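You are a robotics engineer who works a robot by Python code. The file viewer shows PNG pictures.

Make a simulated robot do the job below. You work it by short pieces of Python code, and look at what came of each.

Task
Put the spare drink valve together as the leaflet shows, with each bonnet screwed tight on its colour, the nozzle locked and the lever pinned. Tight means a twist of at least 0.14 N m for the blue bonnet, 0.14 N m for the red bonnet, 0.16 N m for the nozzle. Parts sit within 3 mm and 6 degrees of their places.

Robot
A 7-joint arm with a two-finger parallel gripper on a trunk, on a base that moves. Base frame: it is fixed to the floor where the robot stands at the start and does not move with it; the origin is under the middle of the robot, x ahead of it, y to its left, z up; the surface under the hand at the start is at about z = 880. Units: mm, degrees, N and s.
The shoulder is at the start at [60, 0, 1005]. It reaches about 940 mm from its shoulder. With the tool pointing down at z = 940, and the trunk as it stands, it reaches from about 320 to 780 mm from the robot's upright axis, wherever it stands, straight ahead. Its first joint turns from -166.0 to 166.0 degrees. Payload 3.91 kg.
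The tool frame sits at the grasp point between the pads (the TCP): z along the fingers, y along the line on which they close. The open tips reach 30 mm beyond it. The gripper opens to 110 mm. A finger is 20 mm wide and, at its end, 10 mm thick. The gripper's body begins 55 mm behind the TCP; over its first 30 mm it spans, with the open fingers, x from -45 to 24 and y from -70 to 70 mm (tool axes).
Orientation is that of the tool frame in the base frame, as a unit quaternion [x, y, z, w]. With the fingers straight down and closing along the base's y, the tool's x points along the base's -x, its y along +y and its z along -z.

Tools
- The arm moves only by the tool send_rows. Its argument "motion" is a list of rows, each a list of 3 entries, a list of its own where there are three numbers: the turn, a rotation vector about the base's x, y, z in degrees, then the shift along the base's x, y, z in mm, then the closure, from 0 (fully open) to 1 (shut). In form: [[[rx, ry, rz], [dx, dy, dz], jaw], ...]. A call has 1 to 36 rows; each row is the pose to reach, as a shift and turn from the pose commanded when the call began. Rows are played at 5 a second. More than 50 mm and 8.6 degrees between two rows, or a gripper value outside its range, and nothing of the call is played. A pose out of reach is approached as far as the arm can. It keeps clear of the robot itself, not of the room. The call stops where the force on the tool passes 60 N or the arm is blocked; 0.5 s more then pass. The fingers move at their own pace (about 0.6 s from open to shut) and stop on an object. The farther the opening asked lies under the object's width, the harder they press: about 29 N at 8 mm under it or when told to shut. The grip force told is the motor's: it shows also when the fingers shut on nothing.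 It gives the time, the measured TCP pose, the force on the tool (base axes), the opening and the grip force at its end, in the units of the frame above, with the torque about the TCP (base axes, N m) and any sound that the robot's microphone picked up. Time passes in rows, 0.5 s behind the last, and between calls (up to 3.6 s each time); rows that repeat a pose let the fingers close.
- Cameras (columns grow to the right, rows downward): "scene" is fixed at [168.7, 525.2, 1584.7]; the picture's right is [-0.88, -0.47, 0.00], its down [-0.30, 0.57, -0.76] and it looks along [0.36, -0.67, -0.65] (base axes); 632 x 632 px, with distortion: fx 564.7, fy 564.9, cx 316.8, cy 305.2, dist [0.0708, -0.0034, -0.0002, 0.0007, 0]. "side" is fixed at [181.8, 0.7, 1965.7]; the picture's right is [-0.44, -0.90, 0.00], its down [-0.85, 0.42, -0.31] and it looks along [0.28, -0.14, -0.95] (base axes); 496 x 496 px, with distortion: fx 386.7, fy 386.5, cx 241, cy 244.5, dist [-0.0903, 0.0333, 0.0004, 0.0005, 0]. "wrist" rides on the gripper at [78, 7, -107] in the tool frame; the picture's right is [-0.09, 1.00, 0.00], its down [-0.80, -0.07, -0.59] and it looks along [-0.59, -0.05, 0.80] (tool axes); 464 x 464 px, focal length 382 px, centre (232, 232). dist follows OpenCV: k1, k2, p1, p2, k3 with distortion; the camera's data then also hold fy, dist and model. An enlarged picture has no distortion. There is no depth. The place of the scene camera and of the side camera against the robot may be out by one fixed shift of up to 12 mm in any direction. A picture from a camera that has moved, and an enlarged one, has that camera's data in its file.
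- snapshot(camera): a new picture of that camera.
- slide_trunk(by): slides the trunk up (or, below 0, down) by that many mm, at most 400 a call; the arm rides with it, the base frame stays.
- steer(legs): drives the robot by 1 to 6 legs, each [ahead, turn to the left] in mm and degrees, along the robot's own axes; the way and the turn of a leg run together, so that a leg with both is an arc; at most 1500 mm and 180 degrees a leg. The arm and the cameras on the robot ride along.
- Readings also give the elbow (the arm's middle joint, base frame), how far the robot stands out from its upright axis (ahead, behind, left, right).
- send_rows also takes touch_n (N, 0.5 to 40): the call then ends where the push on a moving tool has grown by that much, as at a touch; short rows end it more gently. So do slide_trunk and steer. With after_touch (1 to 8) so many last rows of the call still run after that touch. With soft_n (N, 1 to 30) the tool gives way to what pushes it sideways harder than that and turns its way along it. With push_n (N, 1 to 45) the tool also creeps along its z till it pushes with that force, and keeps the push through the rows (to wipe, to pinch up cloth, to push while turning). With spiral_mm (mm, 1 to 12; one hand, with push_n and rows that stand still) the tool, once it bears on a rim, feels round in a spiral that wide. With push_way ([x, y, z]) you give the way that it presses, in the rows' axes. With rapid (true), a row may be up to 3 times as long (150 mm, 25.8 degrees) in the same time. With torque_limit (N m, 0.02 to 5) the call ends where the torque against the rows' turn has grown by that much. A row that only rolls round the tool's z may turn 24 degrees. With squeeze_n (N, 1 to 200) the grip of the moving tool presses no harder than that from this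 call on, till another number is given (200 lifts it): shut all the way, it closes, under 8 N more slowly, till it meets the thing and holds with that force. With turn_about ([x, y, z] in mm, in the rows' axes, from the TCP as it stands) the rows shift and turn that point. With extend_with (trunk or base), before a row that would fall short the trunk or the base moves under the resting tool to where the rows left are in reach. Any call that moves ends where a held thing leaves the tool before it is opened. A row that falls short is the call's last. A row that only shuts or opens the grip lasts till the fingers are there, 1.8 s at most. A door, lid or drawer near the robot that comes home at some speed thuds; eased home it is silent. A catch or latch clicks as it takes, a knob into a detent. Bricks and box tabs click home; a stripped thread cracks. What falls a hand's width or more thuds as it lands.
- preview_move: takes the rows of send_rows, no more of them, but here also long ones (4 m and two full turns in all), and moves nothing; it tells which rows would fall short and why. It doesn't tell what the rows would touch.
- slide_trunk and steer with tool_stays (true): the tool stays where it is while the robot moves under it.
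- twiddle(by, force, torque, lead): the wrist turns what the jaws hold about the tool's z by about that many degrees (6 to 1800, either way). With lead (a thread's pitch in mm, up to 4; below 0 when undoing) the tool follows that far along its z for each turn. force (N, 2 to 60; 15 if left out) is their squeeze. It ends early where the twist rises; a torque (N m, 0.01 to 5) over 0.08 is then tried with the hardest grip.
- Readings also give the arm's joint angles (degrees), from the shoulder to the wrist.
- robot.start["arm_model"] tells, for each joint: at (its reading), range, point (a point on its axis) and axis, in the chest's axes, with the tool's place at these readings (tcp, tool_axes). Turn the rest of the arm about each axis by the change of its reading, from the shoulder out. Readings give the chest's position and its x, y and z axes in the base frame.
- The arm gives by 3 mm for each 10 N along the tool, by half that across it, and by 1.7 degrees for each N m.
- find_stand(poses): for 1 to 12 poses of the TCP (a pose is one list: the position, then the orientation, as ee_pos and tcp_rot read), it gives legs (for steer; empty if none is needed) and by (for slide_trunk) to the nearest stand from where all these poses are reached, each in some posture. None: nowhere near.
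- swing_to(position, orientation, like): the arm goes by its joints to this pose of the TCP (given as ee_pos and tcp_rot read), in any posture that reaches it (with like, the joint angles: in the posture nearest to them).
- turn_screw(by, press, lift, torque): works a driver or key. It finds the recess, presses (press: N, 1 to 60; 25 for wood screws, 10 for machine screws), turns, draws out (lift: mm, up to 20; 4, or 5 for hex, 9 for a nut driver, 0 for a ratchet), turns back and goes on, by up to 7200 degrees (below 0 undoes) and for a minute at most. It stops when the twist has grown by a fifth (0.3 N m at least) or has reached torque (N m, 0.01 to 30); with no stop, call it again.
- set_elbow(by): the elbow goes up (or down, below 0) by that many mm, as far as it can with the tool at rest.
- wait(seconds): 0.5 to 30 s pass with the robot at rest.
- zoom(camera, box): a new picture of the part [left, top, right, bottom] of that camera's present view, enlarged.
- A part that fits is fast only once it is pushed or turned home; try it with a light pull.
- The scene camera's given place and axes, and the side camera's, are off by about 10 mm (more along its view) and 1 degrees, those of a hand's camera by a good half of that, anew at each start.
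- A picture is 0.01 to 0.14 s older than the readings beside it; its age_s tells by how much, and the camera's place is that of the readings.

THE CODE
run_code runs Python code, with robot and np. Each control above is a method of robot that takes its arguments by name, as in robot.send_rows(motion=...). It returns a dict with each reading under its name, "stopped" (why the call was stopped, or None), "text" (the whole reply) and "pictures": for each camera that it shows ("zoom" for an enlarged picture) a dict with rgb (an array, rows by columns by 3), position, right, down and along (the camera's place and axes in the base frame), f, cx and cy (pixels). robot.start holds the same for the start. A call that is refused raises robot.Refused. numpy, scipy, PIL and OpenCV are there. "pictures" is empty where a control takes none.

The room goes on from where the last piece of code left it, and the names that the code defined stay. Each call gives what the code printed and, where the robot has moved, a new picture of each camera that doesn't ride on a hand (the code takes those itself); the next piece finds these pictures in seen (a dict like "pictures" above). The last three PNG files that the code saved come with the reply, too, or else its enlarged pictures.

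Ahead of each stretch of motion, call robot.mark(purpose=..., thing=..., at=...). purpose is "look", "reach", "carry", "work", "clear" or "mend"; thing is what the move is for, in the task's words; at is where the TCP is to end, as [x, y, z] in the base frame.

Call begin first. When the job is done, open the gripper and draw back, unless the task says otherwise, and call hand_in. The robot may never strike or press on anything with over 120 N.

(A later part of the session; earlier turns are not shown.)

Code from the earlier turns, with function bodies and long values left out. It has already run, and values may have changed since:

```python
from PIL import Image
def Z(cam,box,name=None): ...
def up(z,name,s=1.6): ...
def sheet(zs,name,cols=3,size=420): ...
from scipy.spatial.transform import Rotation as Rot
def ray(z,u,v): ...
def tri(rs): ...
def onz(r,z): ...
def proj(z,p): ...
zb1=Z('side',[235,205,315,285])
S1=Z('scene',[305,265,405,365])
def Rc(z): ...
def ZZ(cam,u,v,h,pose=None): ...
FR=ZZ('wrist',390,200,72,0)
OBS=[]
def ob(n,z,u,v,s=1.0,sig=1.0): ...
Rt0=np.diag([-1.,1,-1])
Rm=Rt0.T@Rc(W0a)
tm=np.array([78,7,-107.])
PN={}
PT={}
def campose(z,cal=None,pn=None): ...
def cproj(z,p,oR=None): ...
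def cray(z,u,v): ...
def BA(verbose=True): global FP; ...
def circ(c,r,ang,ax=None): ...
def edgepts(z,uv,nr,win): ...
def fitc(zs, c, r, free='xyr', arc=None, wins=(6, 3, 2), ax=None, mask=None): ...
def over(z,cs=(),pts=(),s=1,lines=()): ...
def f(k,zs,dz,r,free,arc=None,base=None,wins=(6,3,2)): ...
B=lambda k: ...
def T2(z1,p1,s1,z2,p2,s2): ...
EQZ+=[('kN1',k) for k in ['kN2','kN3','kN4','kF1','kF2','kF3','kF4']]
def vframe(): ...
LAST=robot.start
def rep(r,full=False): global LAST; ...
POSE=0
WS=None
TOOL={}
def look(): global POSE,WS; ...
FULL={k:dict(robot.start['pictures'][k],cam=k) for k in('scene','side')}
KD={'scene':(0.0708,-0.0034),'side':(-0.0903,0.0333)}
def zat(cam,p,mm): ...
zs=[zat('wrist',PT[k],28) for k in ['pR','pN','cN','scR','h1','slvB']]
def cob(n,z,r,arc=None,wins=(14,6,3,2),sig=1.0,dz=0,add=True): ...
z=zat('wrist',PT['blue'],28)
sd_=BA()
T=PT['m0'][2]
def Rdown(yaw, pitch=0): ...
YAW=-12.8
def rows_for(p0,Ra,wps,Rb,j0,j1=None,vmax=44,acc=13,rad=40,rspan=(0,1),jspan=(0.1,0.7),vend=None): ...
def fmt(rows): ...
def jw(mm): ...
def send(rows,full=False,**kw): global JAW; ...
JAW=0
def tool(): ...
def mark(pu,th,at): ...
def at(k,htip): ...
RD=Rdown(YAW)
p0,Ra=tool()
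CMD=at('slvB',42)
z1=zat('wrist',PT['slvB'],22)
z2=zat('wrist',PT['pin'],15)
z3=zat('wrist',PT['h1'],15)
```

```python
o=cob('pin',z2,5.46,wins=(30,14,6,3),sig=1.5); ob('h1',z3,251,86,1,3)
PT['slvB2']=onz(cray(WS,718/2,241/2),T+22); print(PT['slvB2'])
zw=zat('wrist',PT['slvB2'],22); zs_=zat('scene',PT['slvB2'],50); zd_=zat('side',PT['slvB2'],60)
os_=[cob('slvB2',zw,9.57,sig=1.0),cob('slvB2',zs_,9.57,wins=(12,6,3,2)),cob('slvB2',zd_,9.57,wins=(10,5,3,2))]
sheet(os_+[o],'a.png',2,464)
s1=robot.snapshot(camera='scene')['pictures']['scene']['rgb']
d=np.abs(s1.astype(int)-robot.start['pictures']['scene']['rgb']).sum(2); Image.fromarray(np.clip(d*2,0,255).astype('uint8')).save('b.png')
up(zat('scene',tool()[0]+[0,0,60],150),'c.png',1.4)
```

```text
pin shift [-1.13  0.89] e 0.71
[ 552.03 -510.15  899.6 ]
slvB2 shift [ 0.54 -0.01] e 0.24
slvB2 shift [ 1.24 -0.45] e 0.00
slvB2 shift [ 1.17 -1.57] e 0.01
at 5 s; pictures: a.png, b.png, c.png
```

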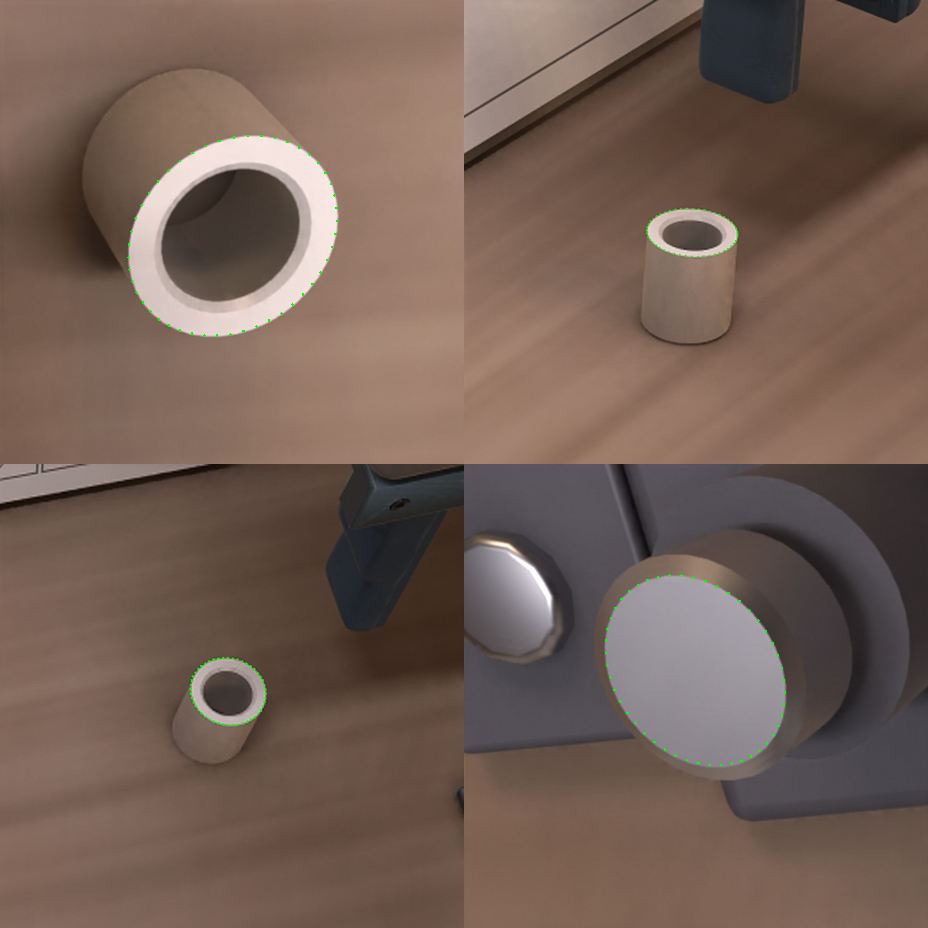

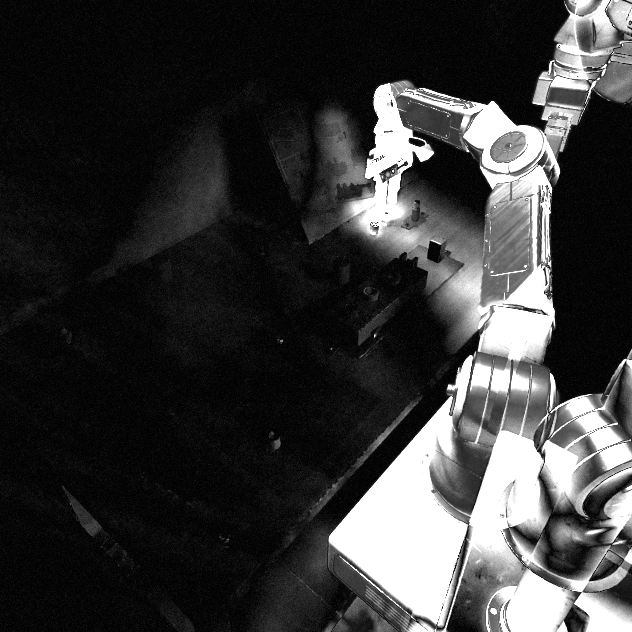

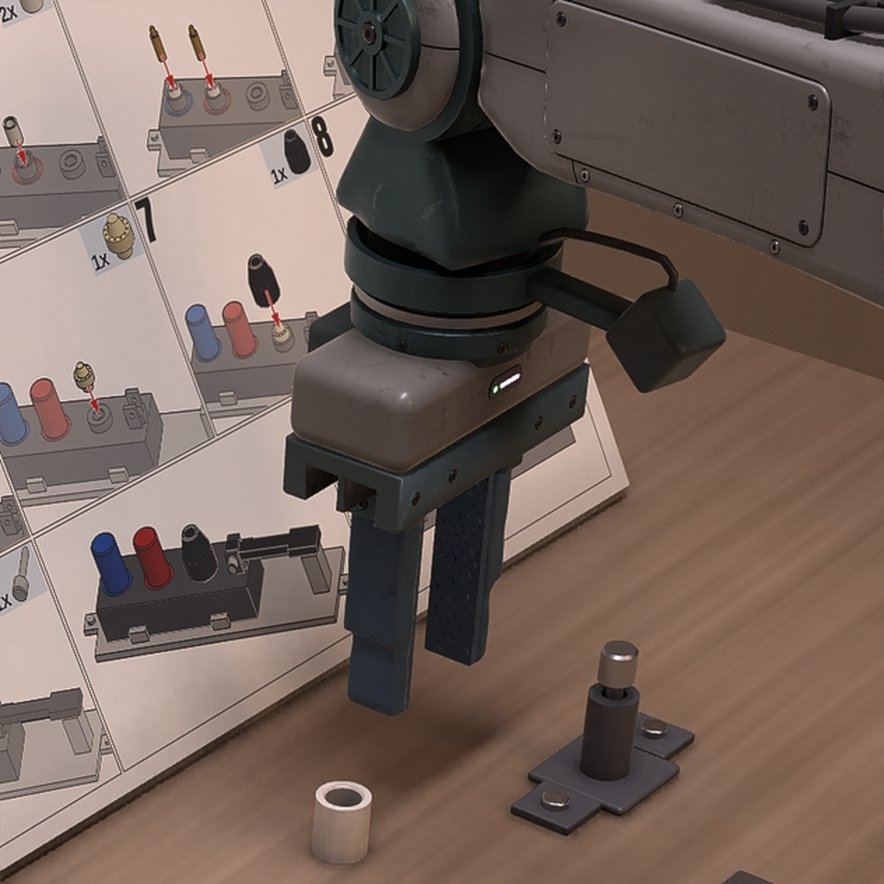

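```python
EQZ.append(('slvB','slvB2'))
sd_=BA(); T=PT['m0'][2]; print(T,PT['slvB2'],sd_['slvB2'])
def move(wps,Rb=None,j1=None,full=False,kw={},**k):
    global CMD,RCMD
    Rb=RCMD if Rb is None else Rb
    r=send(rows_for(CMD,RCMD,wps,Rb,JAW,j1,**k),full,**kw); CMD=np.array(wps[-1],float); RCMD=Rb
    if r['stopped'] or 'short' in r['text'] or 'sound' in r['text']: print(r['text'])
    return r
def err(): print('err',tool()[0]-CMD, np.degrees(Rot.from_matrix(tool()[1]@RCMD.T).as_rotvec()))
RCMD=RD
mark('reach','first sleeve',at('slvB2',15))
move([at('slvB2',42),at('slvB2',30)],rad=15)
look(); err()
zw=zat('wrist',PT['slvB2'],28); o=cob('slvB2',zw,9.57); up(o,'a.png',1.5)
```

```text
rms 0.30569593126159056
scene [ -2.89 -13.52 -14.66  -0.6   -0.22  -0.46] +- [2.02 2.97 3.01 0.08 0.09 0.1 ]
side [ 4.61 -7.56 -7.06  0.44  0.21  0.04] +- [2.95 2.38 3.5  0.15 0.16 0.09]
wrist [-4.35 -0.52 -1.69 -0.41 -0.32 -0.3 ] +- [0.56 0.27 1.11 0.08 0.1  0.07]
FP [ 9.52 55.12 29.96] [-0.24 -0.   -0.2   0.59  0.   -0.04  0.38 -0.09  0.64 -0.51]
pose 0 [ 0.21  0.27  0.37  0.01 -0.03  0.02]
pose 1 [-0.21 -0.11 -0.33  0.01  0.04 -0.01]
pose 2 [ 0.   -0.13  0.01 -0.   -0.   -0.  ]
879.2718701559132 [ 552.05 -510.57  900.72] [0.79 0.53 1.33]
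{'stopped': None, 'time': 6.1, 'ee_pos': [552.1, -509.4, 939.9], 'tcp_rot': [0.112, 0.994, 0.0, -0.002], 'ft_force': [-0.7, -0.2, 0.0], 'wrist_torque': [0.0, -0.01, 0.02], 'gripper_width': 36.1, 'grasp_force': 0.0, 'joint angles': [-108.7, -57.2, -116.9, 74.3, -50.3, 77.5, -9.7]} {"joints allow a turn about the tool's z of": [190.0, -170.0]}
pose 3 tcp(cam) [ 552.26 -510.87  938.92] ee-that [-0.16  1.47  0.98] rot diff [ 0.01 -0.1   0.03]
err [ 0.22 -0.3  -0.35] [ 0.04  0.13 -0.03]
slvB2 shift [-0.58  0.29] e 0.23
at 6 s; pictures: scene, side, a.png
```

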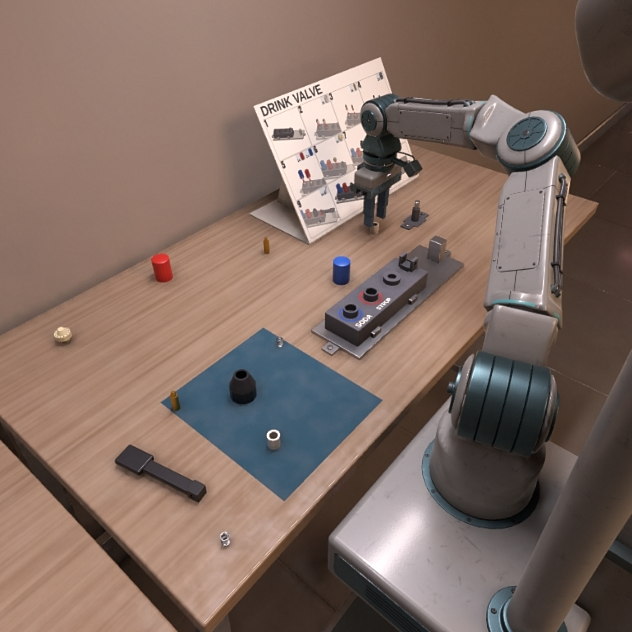

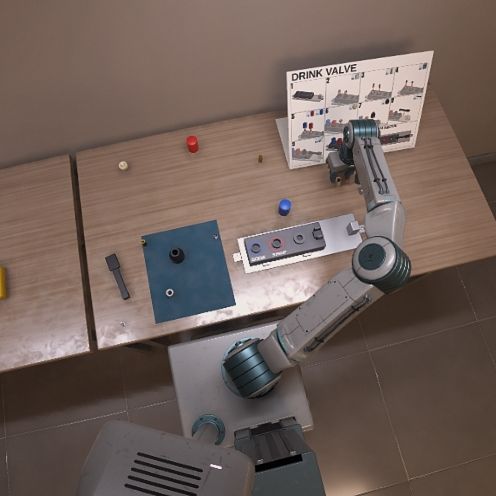

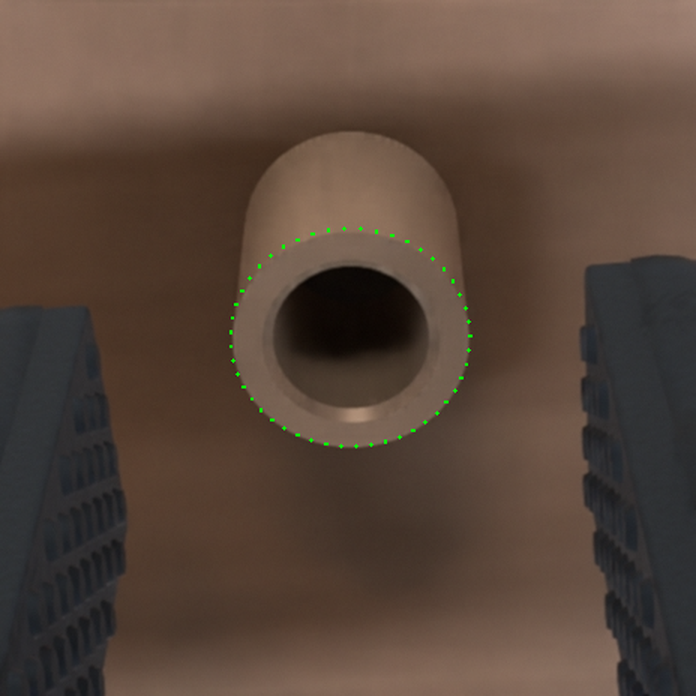

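```python
SIGP=[0.35,0.04]
sd_=BA(); T=PT['m0'][2]; print(T,PT['slvB2'],sd_['slvB2'],PT['pB'],sd_['pB'])
def flines(w,pr=None):
    p,R=pr or tool(); L=[]
    for s in(1,-1):
        for y in(w/2,w/2+9.5):
            q=[p+R@np.array(v) for v in[(9.7,s*y,0),(9.7,s*y,30),(-9.7,s*y,30),(-9.7,s*y,0)]]
            L+=[(q[0],q[1]),(q[1],q[2]),(q[2],q[3])]
    return L
z=zat('scene',tool()[0]-[0,0,28],45); z2=zat('side',tool()[0]-[0,0,28],45)
sheet([over(z,lines=flines(36.1),s=1.2),over(z2,lines=flines(36.1),s=1.5)],'a.png',2,750)
```

```text
rms 0.30627208820064233
scene [ -2.96 -13.7  -15.02  -0.61  -0.21  -0.46] +- [1.94 2.66 2.88 0.08 0.09 0.09]
side [ 4.8  -7.61 -7.38  0.44  0.23  0.05] +- [2.87 2.29 3.26 0.14 0.15 0.09]
wrist [-4.46 -0.56 -1.67 -0.41 -0.29 -0.32] +- [0.54 0.21 1.1  0.07 0.08 0.06]
FP [ 9.52 55.1  29.95] [-0.24  0.09 -0.21  0.72  0.06 -0.17  0.38 -0.13  0.7  -0.62]
pose 0 [ 0.2   0.22  0.26  0.01 -0.04  0.02]
pose 1 [-0.24 -0.11 -0.27 -0.    0.05 -0.01]
pose 2 [-0.17  0.   -0.07 -0.    0.01  0.  ]
pose 3 [ 0.2  -0.09  0.11 -0.   -0.01 -0.  ]
879.1184535901286 [ 551.85 -510.44  900.57] [0.64 0.32 1.27] [ 458.66 -179.09  939.87] [0.89 0.64 1.4 ]
at 6 s; pictures: a.png
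```

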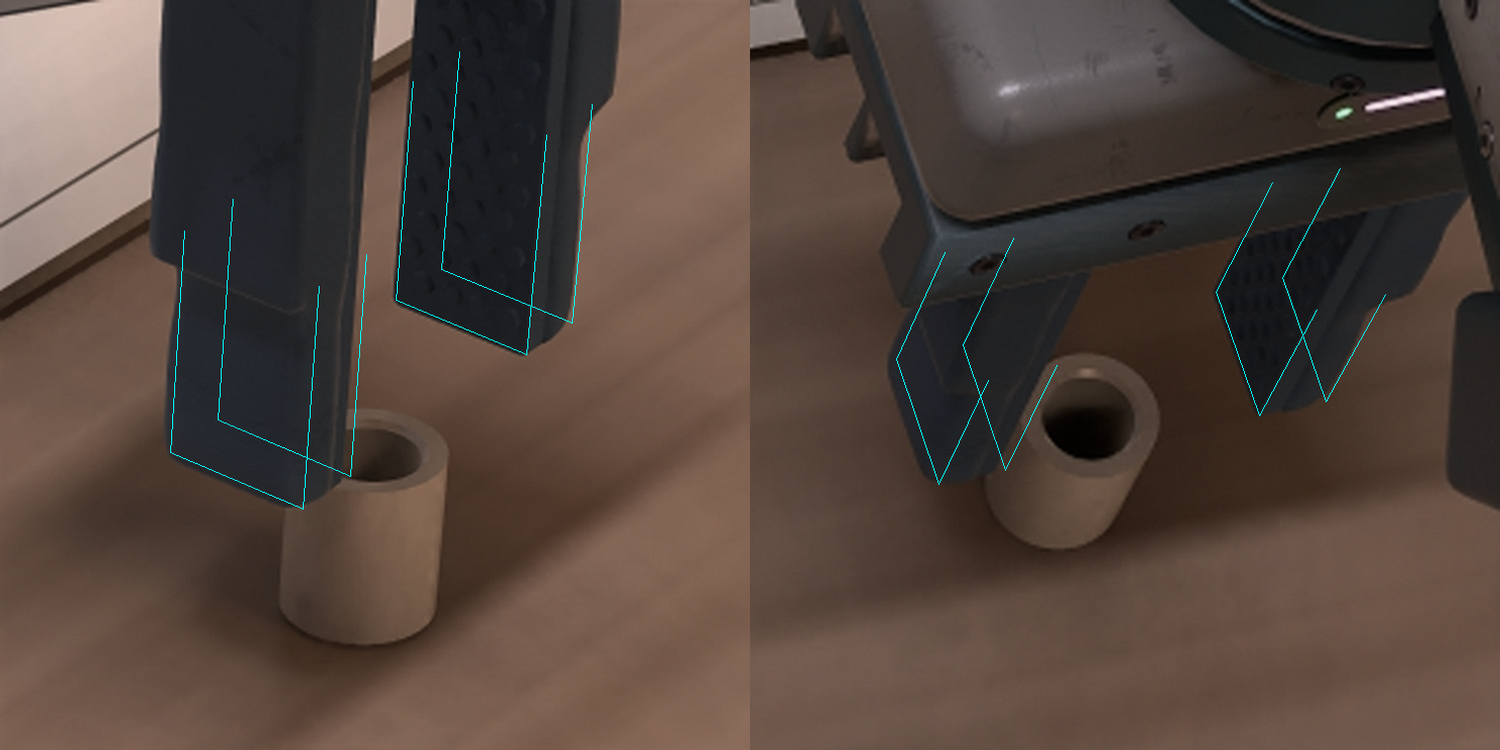

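```python
def grip(tgt,sq,Rb=None,**k):
    global CMD,RCMD
    Rb=RCMD if Rb is None else Rb
    rows=rows_for(CMD,RCMD,[tgt],Rb,JAW,acc=6,**k); rows.append((rows[-1][0],rows[-1][1],1.0))
    r=send(rows,squeeze_n=sq); CMD=np.array(tgt,float); RCMD=Rb
    if r['stopped']: print(r['text'])
    return r
def toolp():
    p,R=tool(); e=PN.get(POSE,np.zeros(6)); dR=Rot.from_rotvec(np.radians(e[3:])).as_matrix()
    o=p+R@tm+e[:3]; return o-dR@R@tm, dR@R
def intool(pw): p,R=toolp(); return R.T@(np.asarray(pw)-p)
def fromtool(q): p,R=toolp(); return p+R@np.asarray(q)
want=PT['slvB2']+[0,0,30-7.3]
grip(CMD+want-toolp()[0],15)
look(); err()
zw=zat('wrist',PT['slvB2'],28); p,e=fitc(zw,PT['slvB2'],9.57,'xy',wins=(12,6,3,2)); HELD=intool(p[:3]); print(HELD,e)
o1=over(zw,[p])
assert 14<LAST['gripper_width']<21
tgt=PT['pR']+[0,0,7+22]-RD@HELD
mark('carry','first sleeve',tgt-[0,0,20])
move([np.r_[CMD[:2],T+145],np.r_[tgt[:2],T+145],tgt],rad=[60,25])
look(); err()
zw=zat('wrist',PT['pR']+[0,0,12],36); p,e=fitc(zw,fromtool(HELD),9.57,'xy',wins=(8,4,2)); print(intool(p[:3]),e)
sheet([o1,over(zw,[p,np.r_[PT['pR'],13]])],'a.png',2,696)
up(over(WS,pts=list(PT.values()),s=2),'b.png',1)
```

```text
{'stopped': None, 'time': 8.3, 'ee_pos': [552.0, -509.9, 922.7], 'tcp_rot': [0.112, 0.994, 0.002, -0.003], 'ft_force': [0.5, 0.6, 0.2], 'wrist_torque': [0.0, 0.02, 0.0], 'gripper_width': 18.2, 'grasp_force': 13.5, 'joint angles': [-108.6, -58.2, -117.5, 75.4, -51.1, 76.0, -9.1]} {"joints allow a turn about the tool's z of": [190.0, -170.0]}
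pose 4 tcp(cam) [ 551.84 -510.68  923.32] ee-that [ 0.16  0.78 -0.62] rot diff [-0.11 -0.15 -0.06]
err [ 0.43 -0.64 -0.19] [ 0.15  0.17 -0.12]
[ 0.15 -0.08 22.75] 0.33970980684637986
{'stopped': None, 'time': 11.4, 'ee_pos': [444.7, -238.1, 992.5], 'tcp_rot': [0.112, 0.994, 0.001, -0.002], 'ft_force': [-0.3, -0.2, -0.6], 'wrist_torque': [-0.02, -0.02, -0.03], 'gripper_width': 18.6, 'grasp_force': 13.8, 'joint angles': [-74.4, -25.6, -84.7, 127.5, -30.1, 59.1, 6.9]} {"joints allow a turn about the tool's z of": [190.0, -220.0]}
pose 5 tcp(cam) [ 444.53 -237.09  992.51] ee-that [ 0.17 -1.01 -0.01] rot diff [-0.02 -0.03 -0.03]
err [-1.12  0.38  0.84] [ 0.12  0.19 -0.09]
[ 0.01 -0.12 22.75] 0.40696204159762184
at 11 s; pictures: scene, side, a.png, b.png
```

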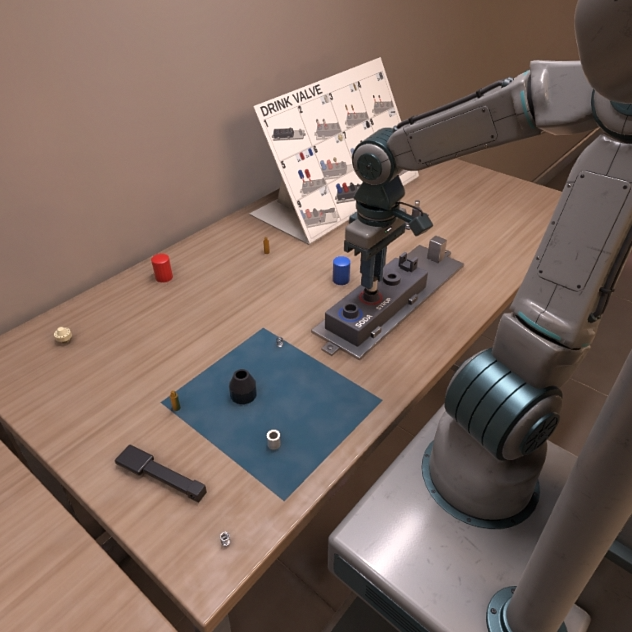

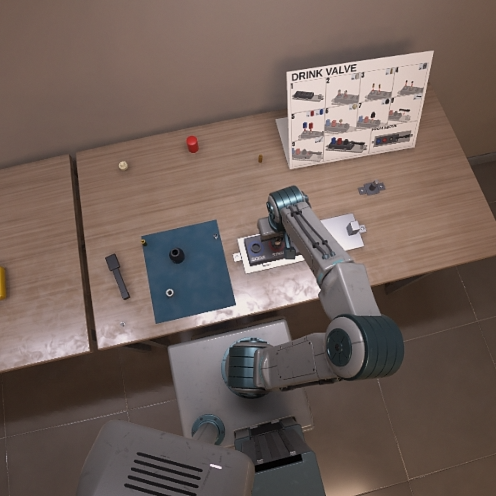

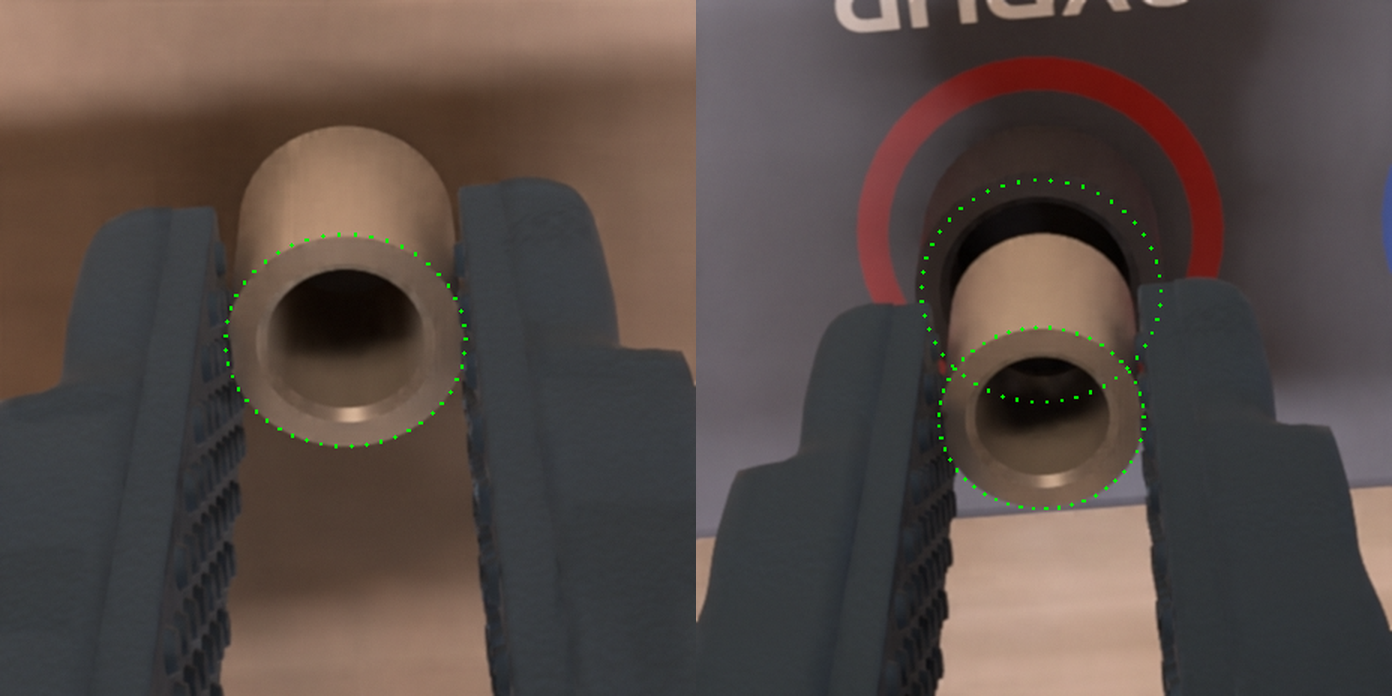

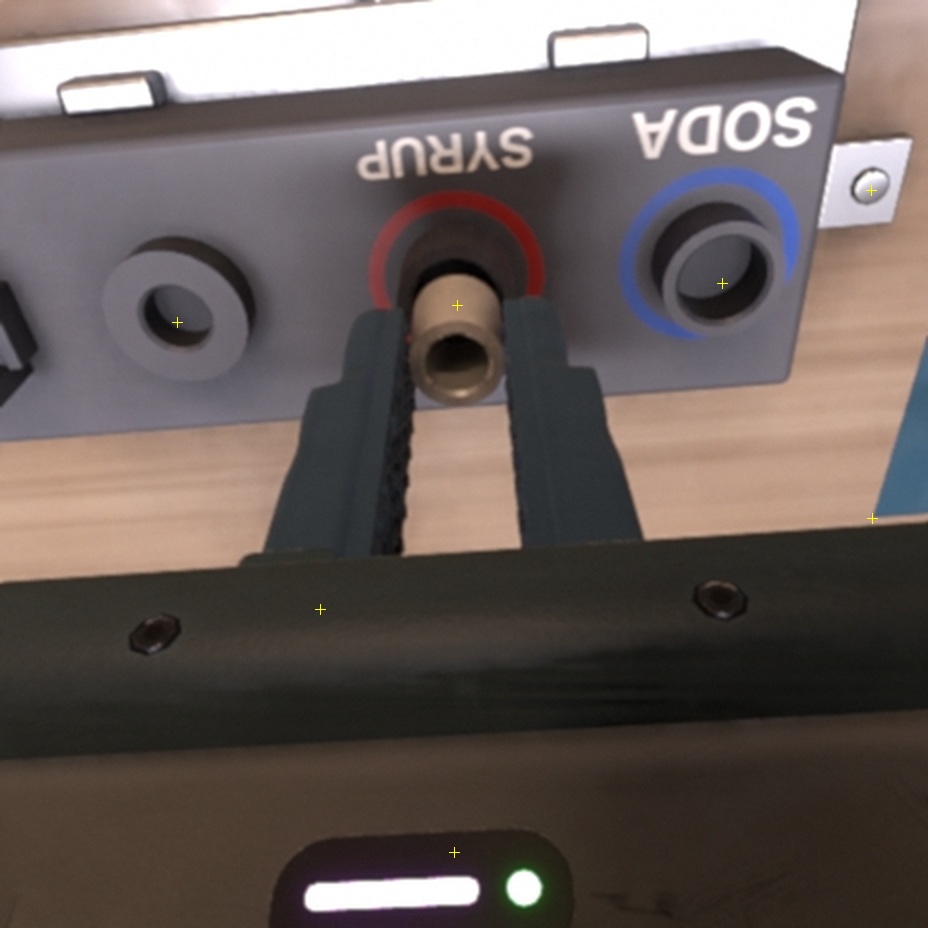

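```python
zR=zw
for k,r_ in(('pB','rB'),('pR','rR')):
    p,e=fitc([S1,zb1],np.r_[PT[k][:2],T+48],21.1,'xyzr',110); print(p,p[2]-T,e); PT[r_]=p[:3]; RR=p[3]
    cob(r_,S1,RR,110,(3,2),0.5); cob(r_,zb1,RR,None,(3,2),0.5)
EQZ.append(('rB','rR'))
cob('rR',FR,RR,110,(6,3,2),0.7)
zB=zat('wrist',PT['rB']+[0,0,5],28); zN=zat('wrist',PT['pN'],25); zm=zat('wrist',PT['m1'],20); zc=zat('wrist',PT['scL'],15)
os_=[cob('rR',zR,RR,85,(10,5,3,2),0.7),cob('rB',zB,RR,100,(10,5,3,2),0.7),cob('pN',zN,16.5,None,(14,6,3,2),1),over(zm,pts=[PT['m1']]),over(zc,pts=[PT['scL']])]
p,e=fitc(zB,PT['pB'],13,'xyr',wins=(12,6,3,2)); print(p,e); os_.append(over(zB,[p]))
sheet(os_,'a.png',3,464)
```

```text
[ 458.53 -178.86  927.3    20.98] 48.18596926289081 0.010617938285268564
rB shift [0.03 0.01] e 0.00
rB shift [-0.06 -0.01] e 0.00
[ 445.37 -237.32  927.3    20.97] 48.1829357650804 0.006903926714621672
rR shift [ 0.02 -0.  ] e 0.00
rR shift [-0.04 -0.  ] e 0.00
rR shift [ 0.25 -0.31] e 0.01
rR shift [-0.75 -0.15] e 0.02
rB shift [-0.72 -0.12] e 0.02
pN shift [-0.7   0.11] e 0.01
[ 458.35 -178.75  939.87   13.59] 0.0068465840728051675
at 11 s; pictures: a.png
```

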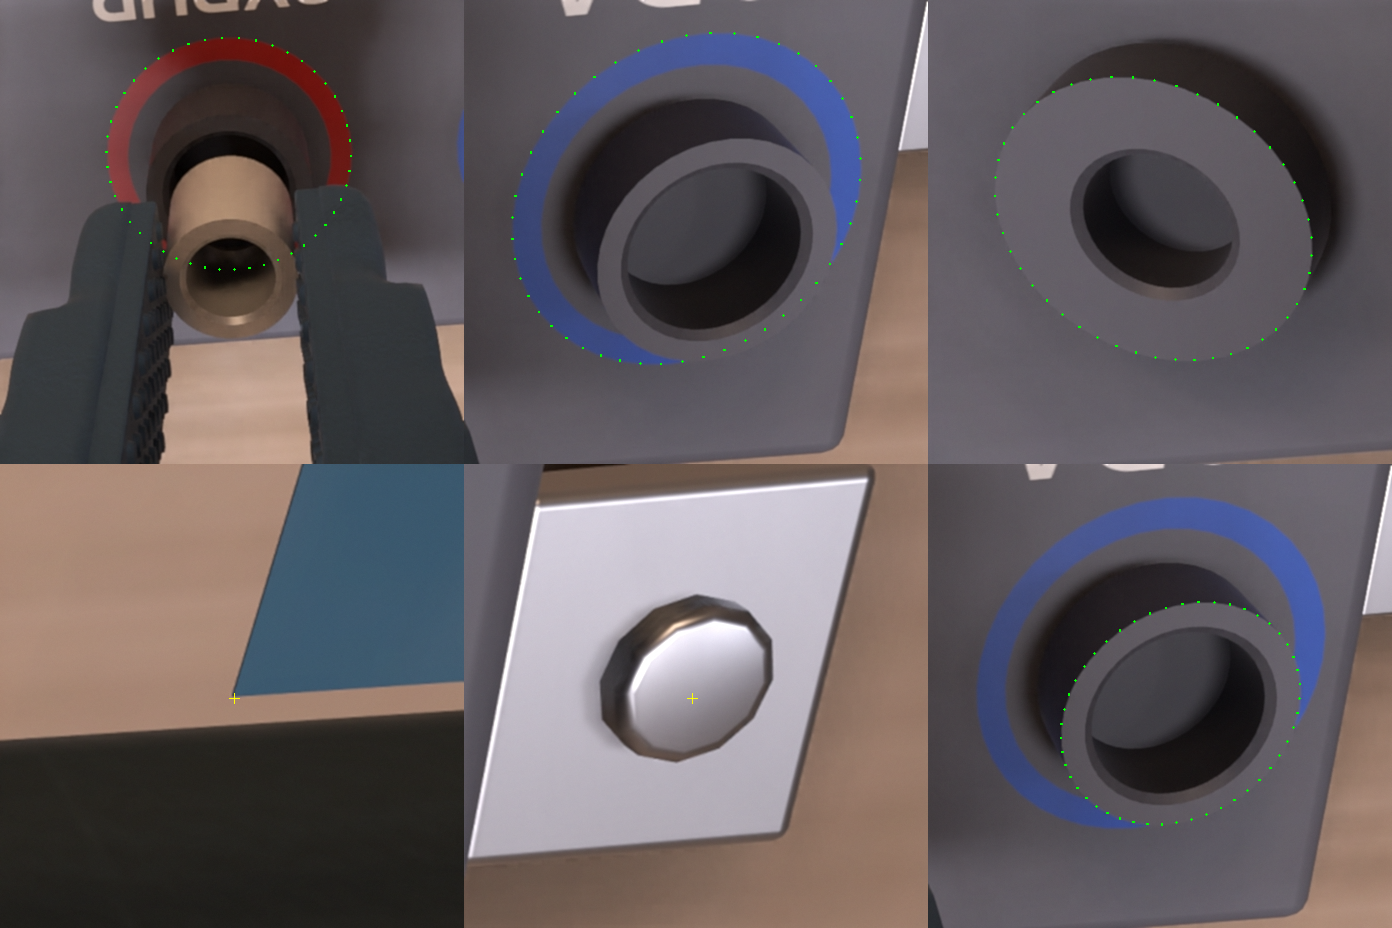

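```python
ob('m1',zm,235,232,1,2); ob('scL',zc,238,220,1,4)
sd_=BA(); T=PT['m0'][2]; U,Wv=vframe(); print(T,PT['rB'],sd_['rB'],PT['rR'],PT['pN'],np.degrees(np.arctan2(Wv[1],Wv[0])))
p,e=fitc(zB,PT['rB']+[0,0,13],13.5,'zr'); print('port top',p,p[2]-PT['rB'][2])
p,e=fitc(zB,PT['rB'],9.9,'z',-50); print('port floor',p,p[2]-PT['rB'][2])
p,e=fitc(zN,PT['pN']-[0,0,10],7.9,'z',-50); print('boss floor',p,p[2]-PT['rB'][2])
pt_,e=fitc(zR,fromtool(HELD),9.52,'xy',wins=(4,2)); pb_,e=fitc(zR,fromtool(HELD+[0,0,21.3]),9.52,'xy',80,wins=(4,2)); print(intool(pt_[:3]),intool(pb_[:3]))
pr,e=fitc(zR,PT['rR'],RR,'xy',85); print(pr[:3]-pb_[:3],pr[:3]-pt_[:3])
def lower(dxy,dz,touch,first=4,step=3,**kw):
    # correct sideways in the first mm, then straight down till touch
    global CMD
    rows=[(np.zeros(3),np.r_[np.array(dxy)*0.7,-first/2],JAW),(np.zeros(3),np.r_[dxy,-first],JAW)]
    n=int(np.ceil((dz-first-3)/step)); zs=list(np.linspace(first,dz-3,n+1)[1:])+[dz-1.5,dz]
    rows+=[(np.zeros(3),np.r_[dxy,-z],JAW) for z in zs]
    r=send(rows,touch_n=touch,**kw); CMD=CMD+np.r_[dxy,-dz]
    if r['stopped']: print(r['text'])
    return r
d=pr[:3]-fromtool(HELD+[0,0,22]); d[:2]=pr[:2]-0.5*(pb_[:2]+pt_[:2]); print(d)
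assert np.linalg.norm(d[:2])<2.5
lower(d[:2],-d[2]+0.6,4)
look(); err(); print('bottom above floor',fromtool(HELD+[0,0,22])-PT['rR'])
zw=zat('wrist',PT['rR']+[0,0,12],30); p,e=fitc(zw,PT['rR']+[0,0,22],9.52,'z',wins=(8,4,2)); print('top',p[2]-PT['rR'][2])
sheet([over(zw,[p]),zat('scene',PT['rR']+[0,0,15],35)],'a.png',2,696)
```

```text
rms 0.31405100123944224
scene [ -4.44 -14.36 -15.02  -0.59  -0.24  -0.4 ] +- [1.51 1.9  2.57 0.07 0.08 0.07]
side [ 3.29 -7.98 -7.91  0.44  0.17  0.09] +- [2.5  2.01 2.58 0.12 0.13 0.06]
wrist [-4.55 -0.53 -1.73 -0.39 -0.25 -0.34] +- [0.53 0.2  1.1  0.06 0.07 0.05]
FP [ 9.52 55.1  29.95] [-0.15  0.35 -0.17  1.08  0.18 -0.48  0.42 -0.32  0.56 -0.96]
pose 0 [ 0.15  0.22  0.29  0.01 -0.03  0.03]
pose 1 [-0.28 -0.1  -0.25 -0.    0.04 -0.  ]
pose 2 [-0.26  0.02 -0.09 -0.    0.01 -0.  ]
pose 3 [ 0.1  -0.08  0.06 -0.   -0.   -0.  ]
pose 5 [ 0.28 -0.04  0.02 -0.01 -0.    0.  ]
879.1879305466638 [ 458.06 -179.02  927.24] [0.65 0.41 1.22] [ 444.96 -237.55  927.21] [ 430.43 -301.89  936.7 ] -12.654069095910643
port top [ 458.06 -179.02  940.86   13.51] 13.614495737589323
port floor [ 458.06 -179.02  926.95    9.9 ] -0.29735128924585297
boss floor [ 430.43 -301.89  926.68    7.9 ] -0.5661394174758243
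[ 0.06 -0.13 22.75] [ 0.16 -0.11 44.05]
[  0.41  -0.43 -21.27] [  0.25  -0.34 -42.57]
[  0.33  -0.39 -20.57]
{'stopped': "stopped in row 9: the force on the tool changed by as much as was asked; the commanded pose now lies on the row's line, as far along as the tool got", 'time': 13.9, 'ee_pos': [445.1, -238.2, 971.9], 'tcp_rot': [0.112, 0.994, 0.001, -0.002], 'ft_force': [-1.4, 0.1, 1.0], 'wrist_torque': [0.0, -0.01, 0.0], 'gripper_width': 18.6, 'grasp_force': 13.4, 'joint angles': [-78.0, -25.8, -89.3, 129.1, -31.7, 55.9, 7.9]} {"joints allow a turn about the tool's z of": [190.0, -220.0], 'stopped in row 9': "the force on the tool changed by as much as was asked; the commanded pose now lies on the row's line, as far along as the tool got"}
time: 13.9
ee_pos: [445.1, -238.2, 971.9]
tcp_rot: [0.112, 0.994, 0.001, -0.002]
ft_force: [-1.4, 0.1, 1.0]
wrist_torque: [0.0, -0.01, 0.0]
gripper_width: 18.6
grasp_force: 13.4
joint angles: [-78.0, -25.8, -89.3, 129.1, -31.7, 55.9, 7.9]
elbow: [142.2, -190.9, 1348.8]
joints allow a turn about the tool's z of: [190.0, -220.0]
trunk travel left (down, up): [-451.0, 159.0]
robot x, y, heading: [116.3, -14.0, -12.8]
stands out: [419.0, 258.0, 258.0, 258.0]
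chest position: [118.5, -13.0, 1006.0]
chest axes: [[0.9746, -0.224, 0.0], [0.224, 0.9746, 0.0], [0.0, 0.0, 1.0]]
stopped in row 9: the force on the tool changed by as much as was asked; the commanded pose now lies on the row's line, as far along as the tool got
pose 6 tcp(cam) [ 445.84 -236.43  972.34] ee-that [-0.74 -1.77 -0.44] rot diff [ 0.06 -0.   -0.1 ]
err [-0.13  1.42  1.84] [ 0.2   0.21 -0.16]
bottom above floor [0.56 1.23 0.38]
top 22.62724763242045
at 14 s; pictures: scene, side, a.png
```

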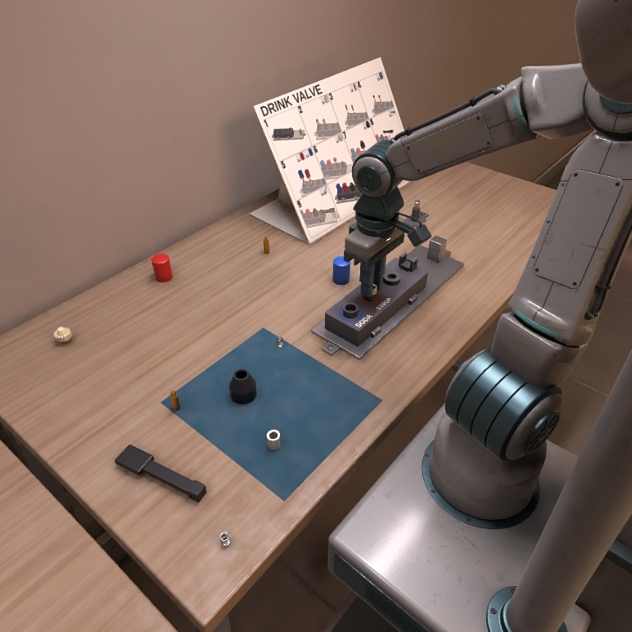

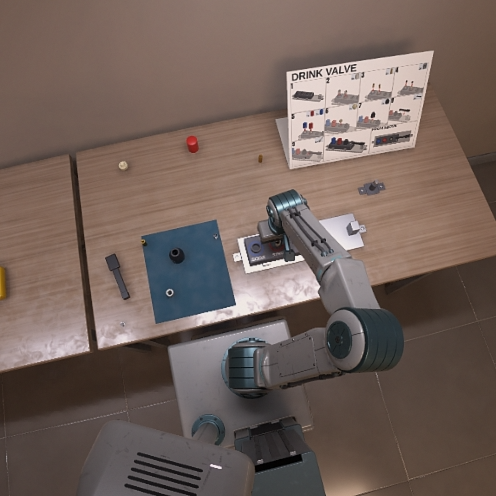

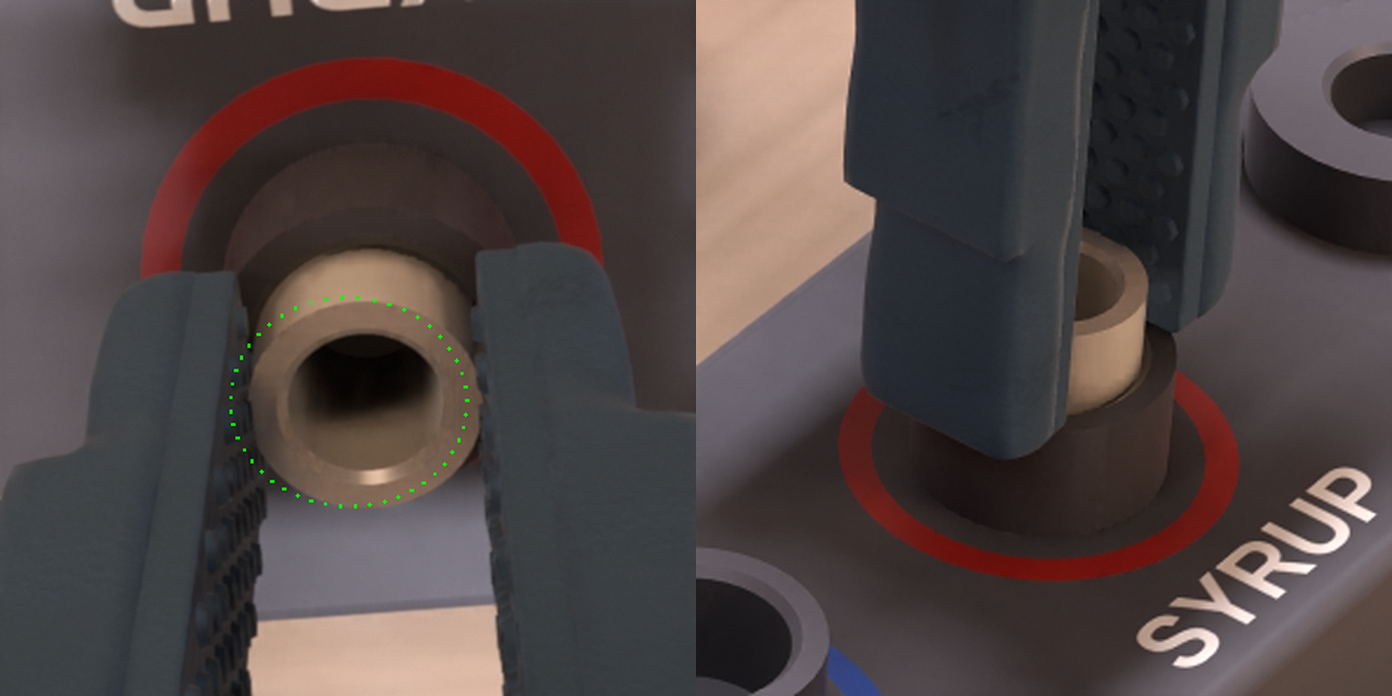

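```python
SIGP=[0.6,0.05]
def localize(z,n,r,arc):
    # take the reading noise out of this pose (xy) by a known landmark
    PN[POSE]=np.zeros(6); p,e=fitc(z,PT[n],r,'xy',arc,(16,8,4,2)); PN[POSE][:2]=PT[n][:2]-p[:2]; print('loc',PN[POSE][:2],'e %.2f'%e)
localize(zw,'rR',RR,85); p,e=fitc(zw,PT['rR']+[0,0,22],9.52,'z',wins=(8,4,2)); print('top',p[2]-PT['rR'][2])
assert abs(p[2]-PT['rR'][2]-22)<1.5
def leave(open_mm,up_mm,thing):
    # open, then rise straight
    global CMD
    j=jw(open_mm); mark('clear',thing,CMD+[0,0,up_mm])
    send([(np.zeros(3),np.zeros(3),j)])
def go(open_mm,wps,j1,Rb=None,**k):
    # let go and flow on to the next thing in one call
    global CMD,RCMD
    Rb=RCMD if Rb is None else Rb; j=jw(open_mm)
    rows=rows_for(CMD,RCMD,wps,Rb,j,jw(j1),**k)
    r=send(rows); CMD=np.array(wps[-1],float); RCMD=Rb
    if r['stopped'] or 'short' in r['text'] or 'sound' in r['text']: print(r['text'])
CMD[2]+=0.8
leave(33,0,'first sleeve')
mark('reach','second sleeve',at('slvA',15))
go(33,[np.r_[CMD[:2],T+140],at('slvA',90),at('slvA',30)],33,rad=[30,45])
look(); err()
zw=zat('wrist',PT['slvA'],28); o=cob('slvA',zw,9.52)
zs_=zat('scene',PT['rR']+[0,0,15],35); p,e=fitc(zs_,PT['rR']+[0,0,22],9.52,'z',wins=(8,4,2)); print('top',p[2]-PT['rR'][2])
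sheet([o,over(zs_,[p])],'a.png',2,600)
```

```text
loc [-0.92 -1.66] e 0.02
top 22.240474436999875
{'stopped': None, 'time': 14.5, 'ee_pos': [447.1, -237.2, 971.2], 'tcp_rot': [0.112, 0.994, 0.001, -0.002], 'ft_force': [-0.7, 0.4, -0.1], 'wrist_torque': [0.01, -0.02, 0.04], 'gripper_width': 33.0, 'grasp_force': 0.1, 'joint angles': [-78.3, -25.8, -89.5, 129.0, -31.7, 55.9, 8.0]} {'mean force': [-0.18, 0.17, 0.34], "joints allow a turn about the tool's z of": [190.0, -220.0]}
{'stopped': None, 'time': 17.6, 'ee_pos': [456.2, 88.1, 939.5], 'tcp_rot': [0.112, 0.994, 0.001, -0.002], 'ft_force': [0.7, 0.4, -0.2], 'wrist_torque': [0.0, 0.0, 0.0], 'gripper_width': 33.0, 'grasp_force': 0.0, 'joint angles': [-77.3, 1.3, -42.3, 138.2, 1.5, 41.0, 33.8]} {"joints allow a turn about the tool's z of": [140.0, -200.0]}
pose 7 tcp(cam) [455.48  88.49 940.64] ee-that [ 0.72 -0.39 -1.14] rot diff [-0.07 -0.11 -0.04]
err [ 0.51 -0.15  1.45] [ 0.07  0.1  -0.1 ]
slvA shift [ 1.92 -0.18] e 0.04
top 22.06659304645393
at 18 s; pictures: scene, side, a.png
```

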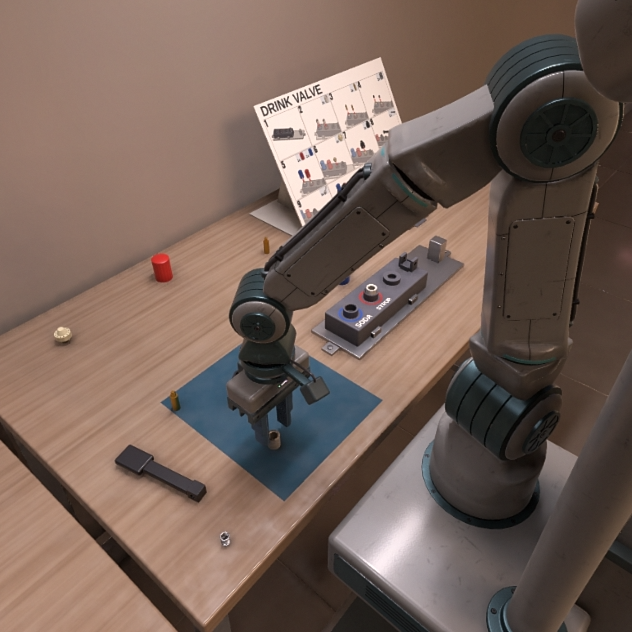

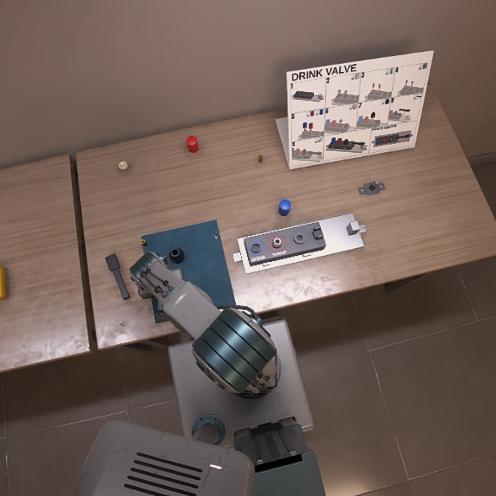

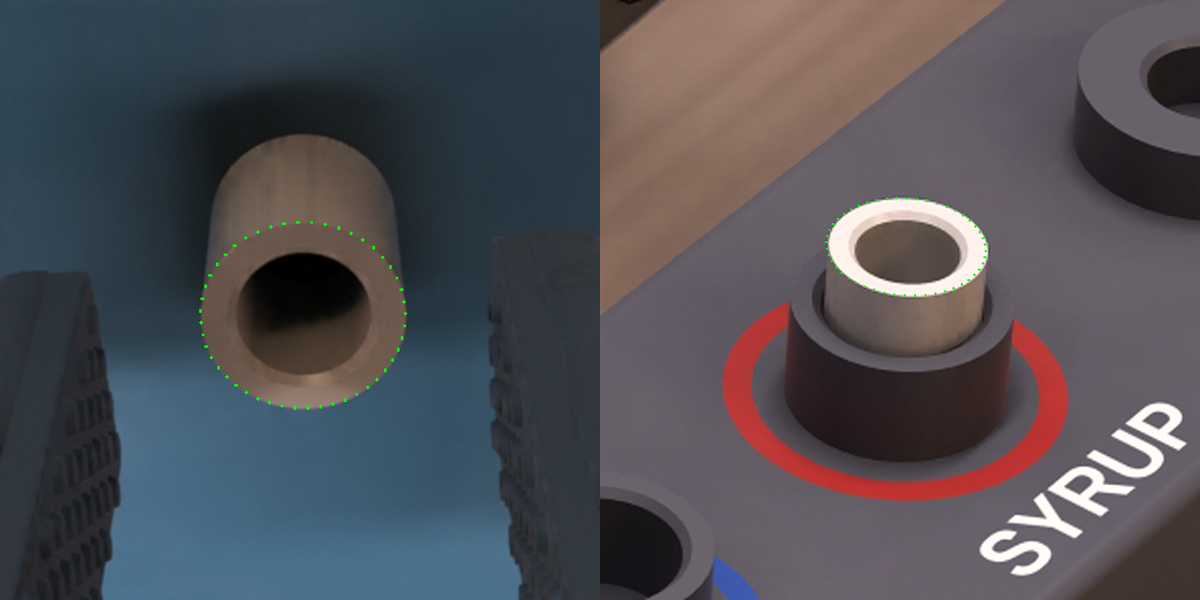

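```python
sd_=BA(False); T=PT['m0'][2]; print(PN[POSE],PT['slvA'],T)
for o_ in OBS:
    if o_[0] in('slvB2','slvA') and o_[1]['cam']=='wrist': print(o_[1]['pose'],fitc(o_[1],PT[o_[0]],9.52,'xyr')[0])
z=zat('scene',tool()[0]-[0,0,28],35); o0=over(z,lines=flines(33,toolp()))
print('tool',toolp()[0],CMD)
want=PT['slvA']+[0,0,30-7.2]
grip(CMD+want-toolp()[0],15)
look(); err()
PN[POSE]=np.r_[want-tool()[0],0,0,0]
zw=zat('wrist',PT['slvA'],28); p,e=fitc(zw,PT['slvA'],9.52,'xy',wins=(12,6,3,2)); HELD=intool(p[:3]); print(HELD,e)
assert 14<LAST['gripper_width']<21
tgt=PT['rB']+[0,0,13.6+6+22]-RD@HELD
mark('carry','second sleeve',tgt-[0,0,20])
move([np.r_[CMD[:2],T+135],np.r_[tgt[:2],T+135],tgt],rad=[60,20])
look(); err()
def held_vs(z,ring,r,hb,arcb=80):
    pt_,e=fitc(z,fromtool(HELD),r,'xy',wins=(10,5,3,2)); pb_,e=fitc(z,fromtool(HELD+[0,0,hb]),r,'xy',arcb,wins=(8,4,2)); print('in tool',intool(pt_[:3]),intool(pb_[:3]))
    return pt_,pb_
zw=zat('wrist',PT['rB']+[0,0,20],34); localize(zw,'rB',RR,85); pt_,pb_=held_vs(zw,'rB',9.52,21.3); print(PT['rB']-pb_[:3])
sheet([o0,over(zw,[pt_,pb_,np.r_[PT['rB'],RR]])],'a.png',2,600)
```

```text
[-0.52  0.05 -0.24  0.    0.01 -0.  ] [456.07  88.62 901.17] 879.4690092689468
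2 [ 551.61 -510.51  900.8     9.53]
3 [ 551.69 -510.54  900.8     9.49]
7 [456.08  88.62 901.17   9.5 ]
tool [454.94  88.54 940.38] [454.97  88.64 939.19]
{'stopped': None, 'time': 20.0, 'ee_pos': [456.4, 88.9, 923.0], 'tcp_rot': [0.111, 0.994, 0.001, -0.002], 'ft_force': [-0.5, 0.7, 0.6], 'wrist_torque': [-0.01, -0.03, 0.02], 'gripper_width': 18.0, 'grasp_force': 13.7, 'joint angles': [-76.1, 4.4, -42.0, 139.3, 5.0, 37.7, 30.1]} {"joints allow a turn about the tool's z of": [210.0, -200.0]}
pose 8 tcp(cam) [456.14  88.31 924.14] ee-that [ 0.26  0.59 -1.14] rot diff [-0.07 -0.03 -0.14]
err [ 0.03 -0.41  1.36] [ 0.07  0.18 -0.08]
[-0.68 -0.1  22.8 ] 0.2218211458394626
{'stopped': None, 'time': 22.9, 'ee_pos': [457.9, -179.4, 993.0], 'tcp_rot': [0.111, 0.994, 0.001, -0.002], 'ft_force': [0.7, 1.5, 0.2], 'wrist_torque': [0.01, -0.06, -0.02], 'gripper_width': 18.0, 'grasp_force': 14.1, 'joint angles': [-74.1, -20.1, -77.9, 130.8, -23.9, 56.2, 10.7]} {"joints allow a turn about the tool's z of": [180.0, -230.0]}
pose 9 tcp(cam) [ 457.97 -178.88  992.09] ee-that [-0.07 -0.52  0.91] rot diff [-0.09  0.01 -0.1 ]
err [-0.04 -0.07  0.27] [ 0.04  0.22 -0.04]
loc [ 0.06 -0.14] e 0.26
in tool [-0.74 -0.1  22.8 ] [-0.67 -0.07 44.1 ]
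[  0.17   0.14 -20.57]
at 23 s; pictures: scene, side, a.png
```

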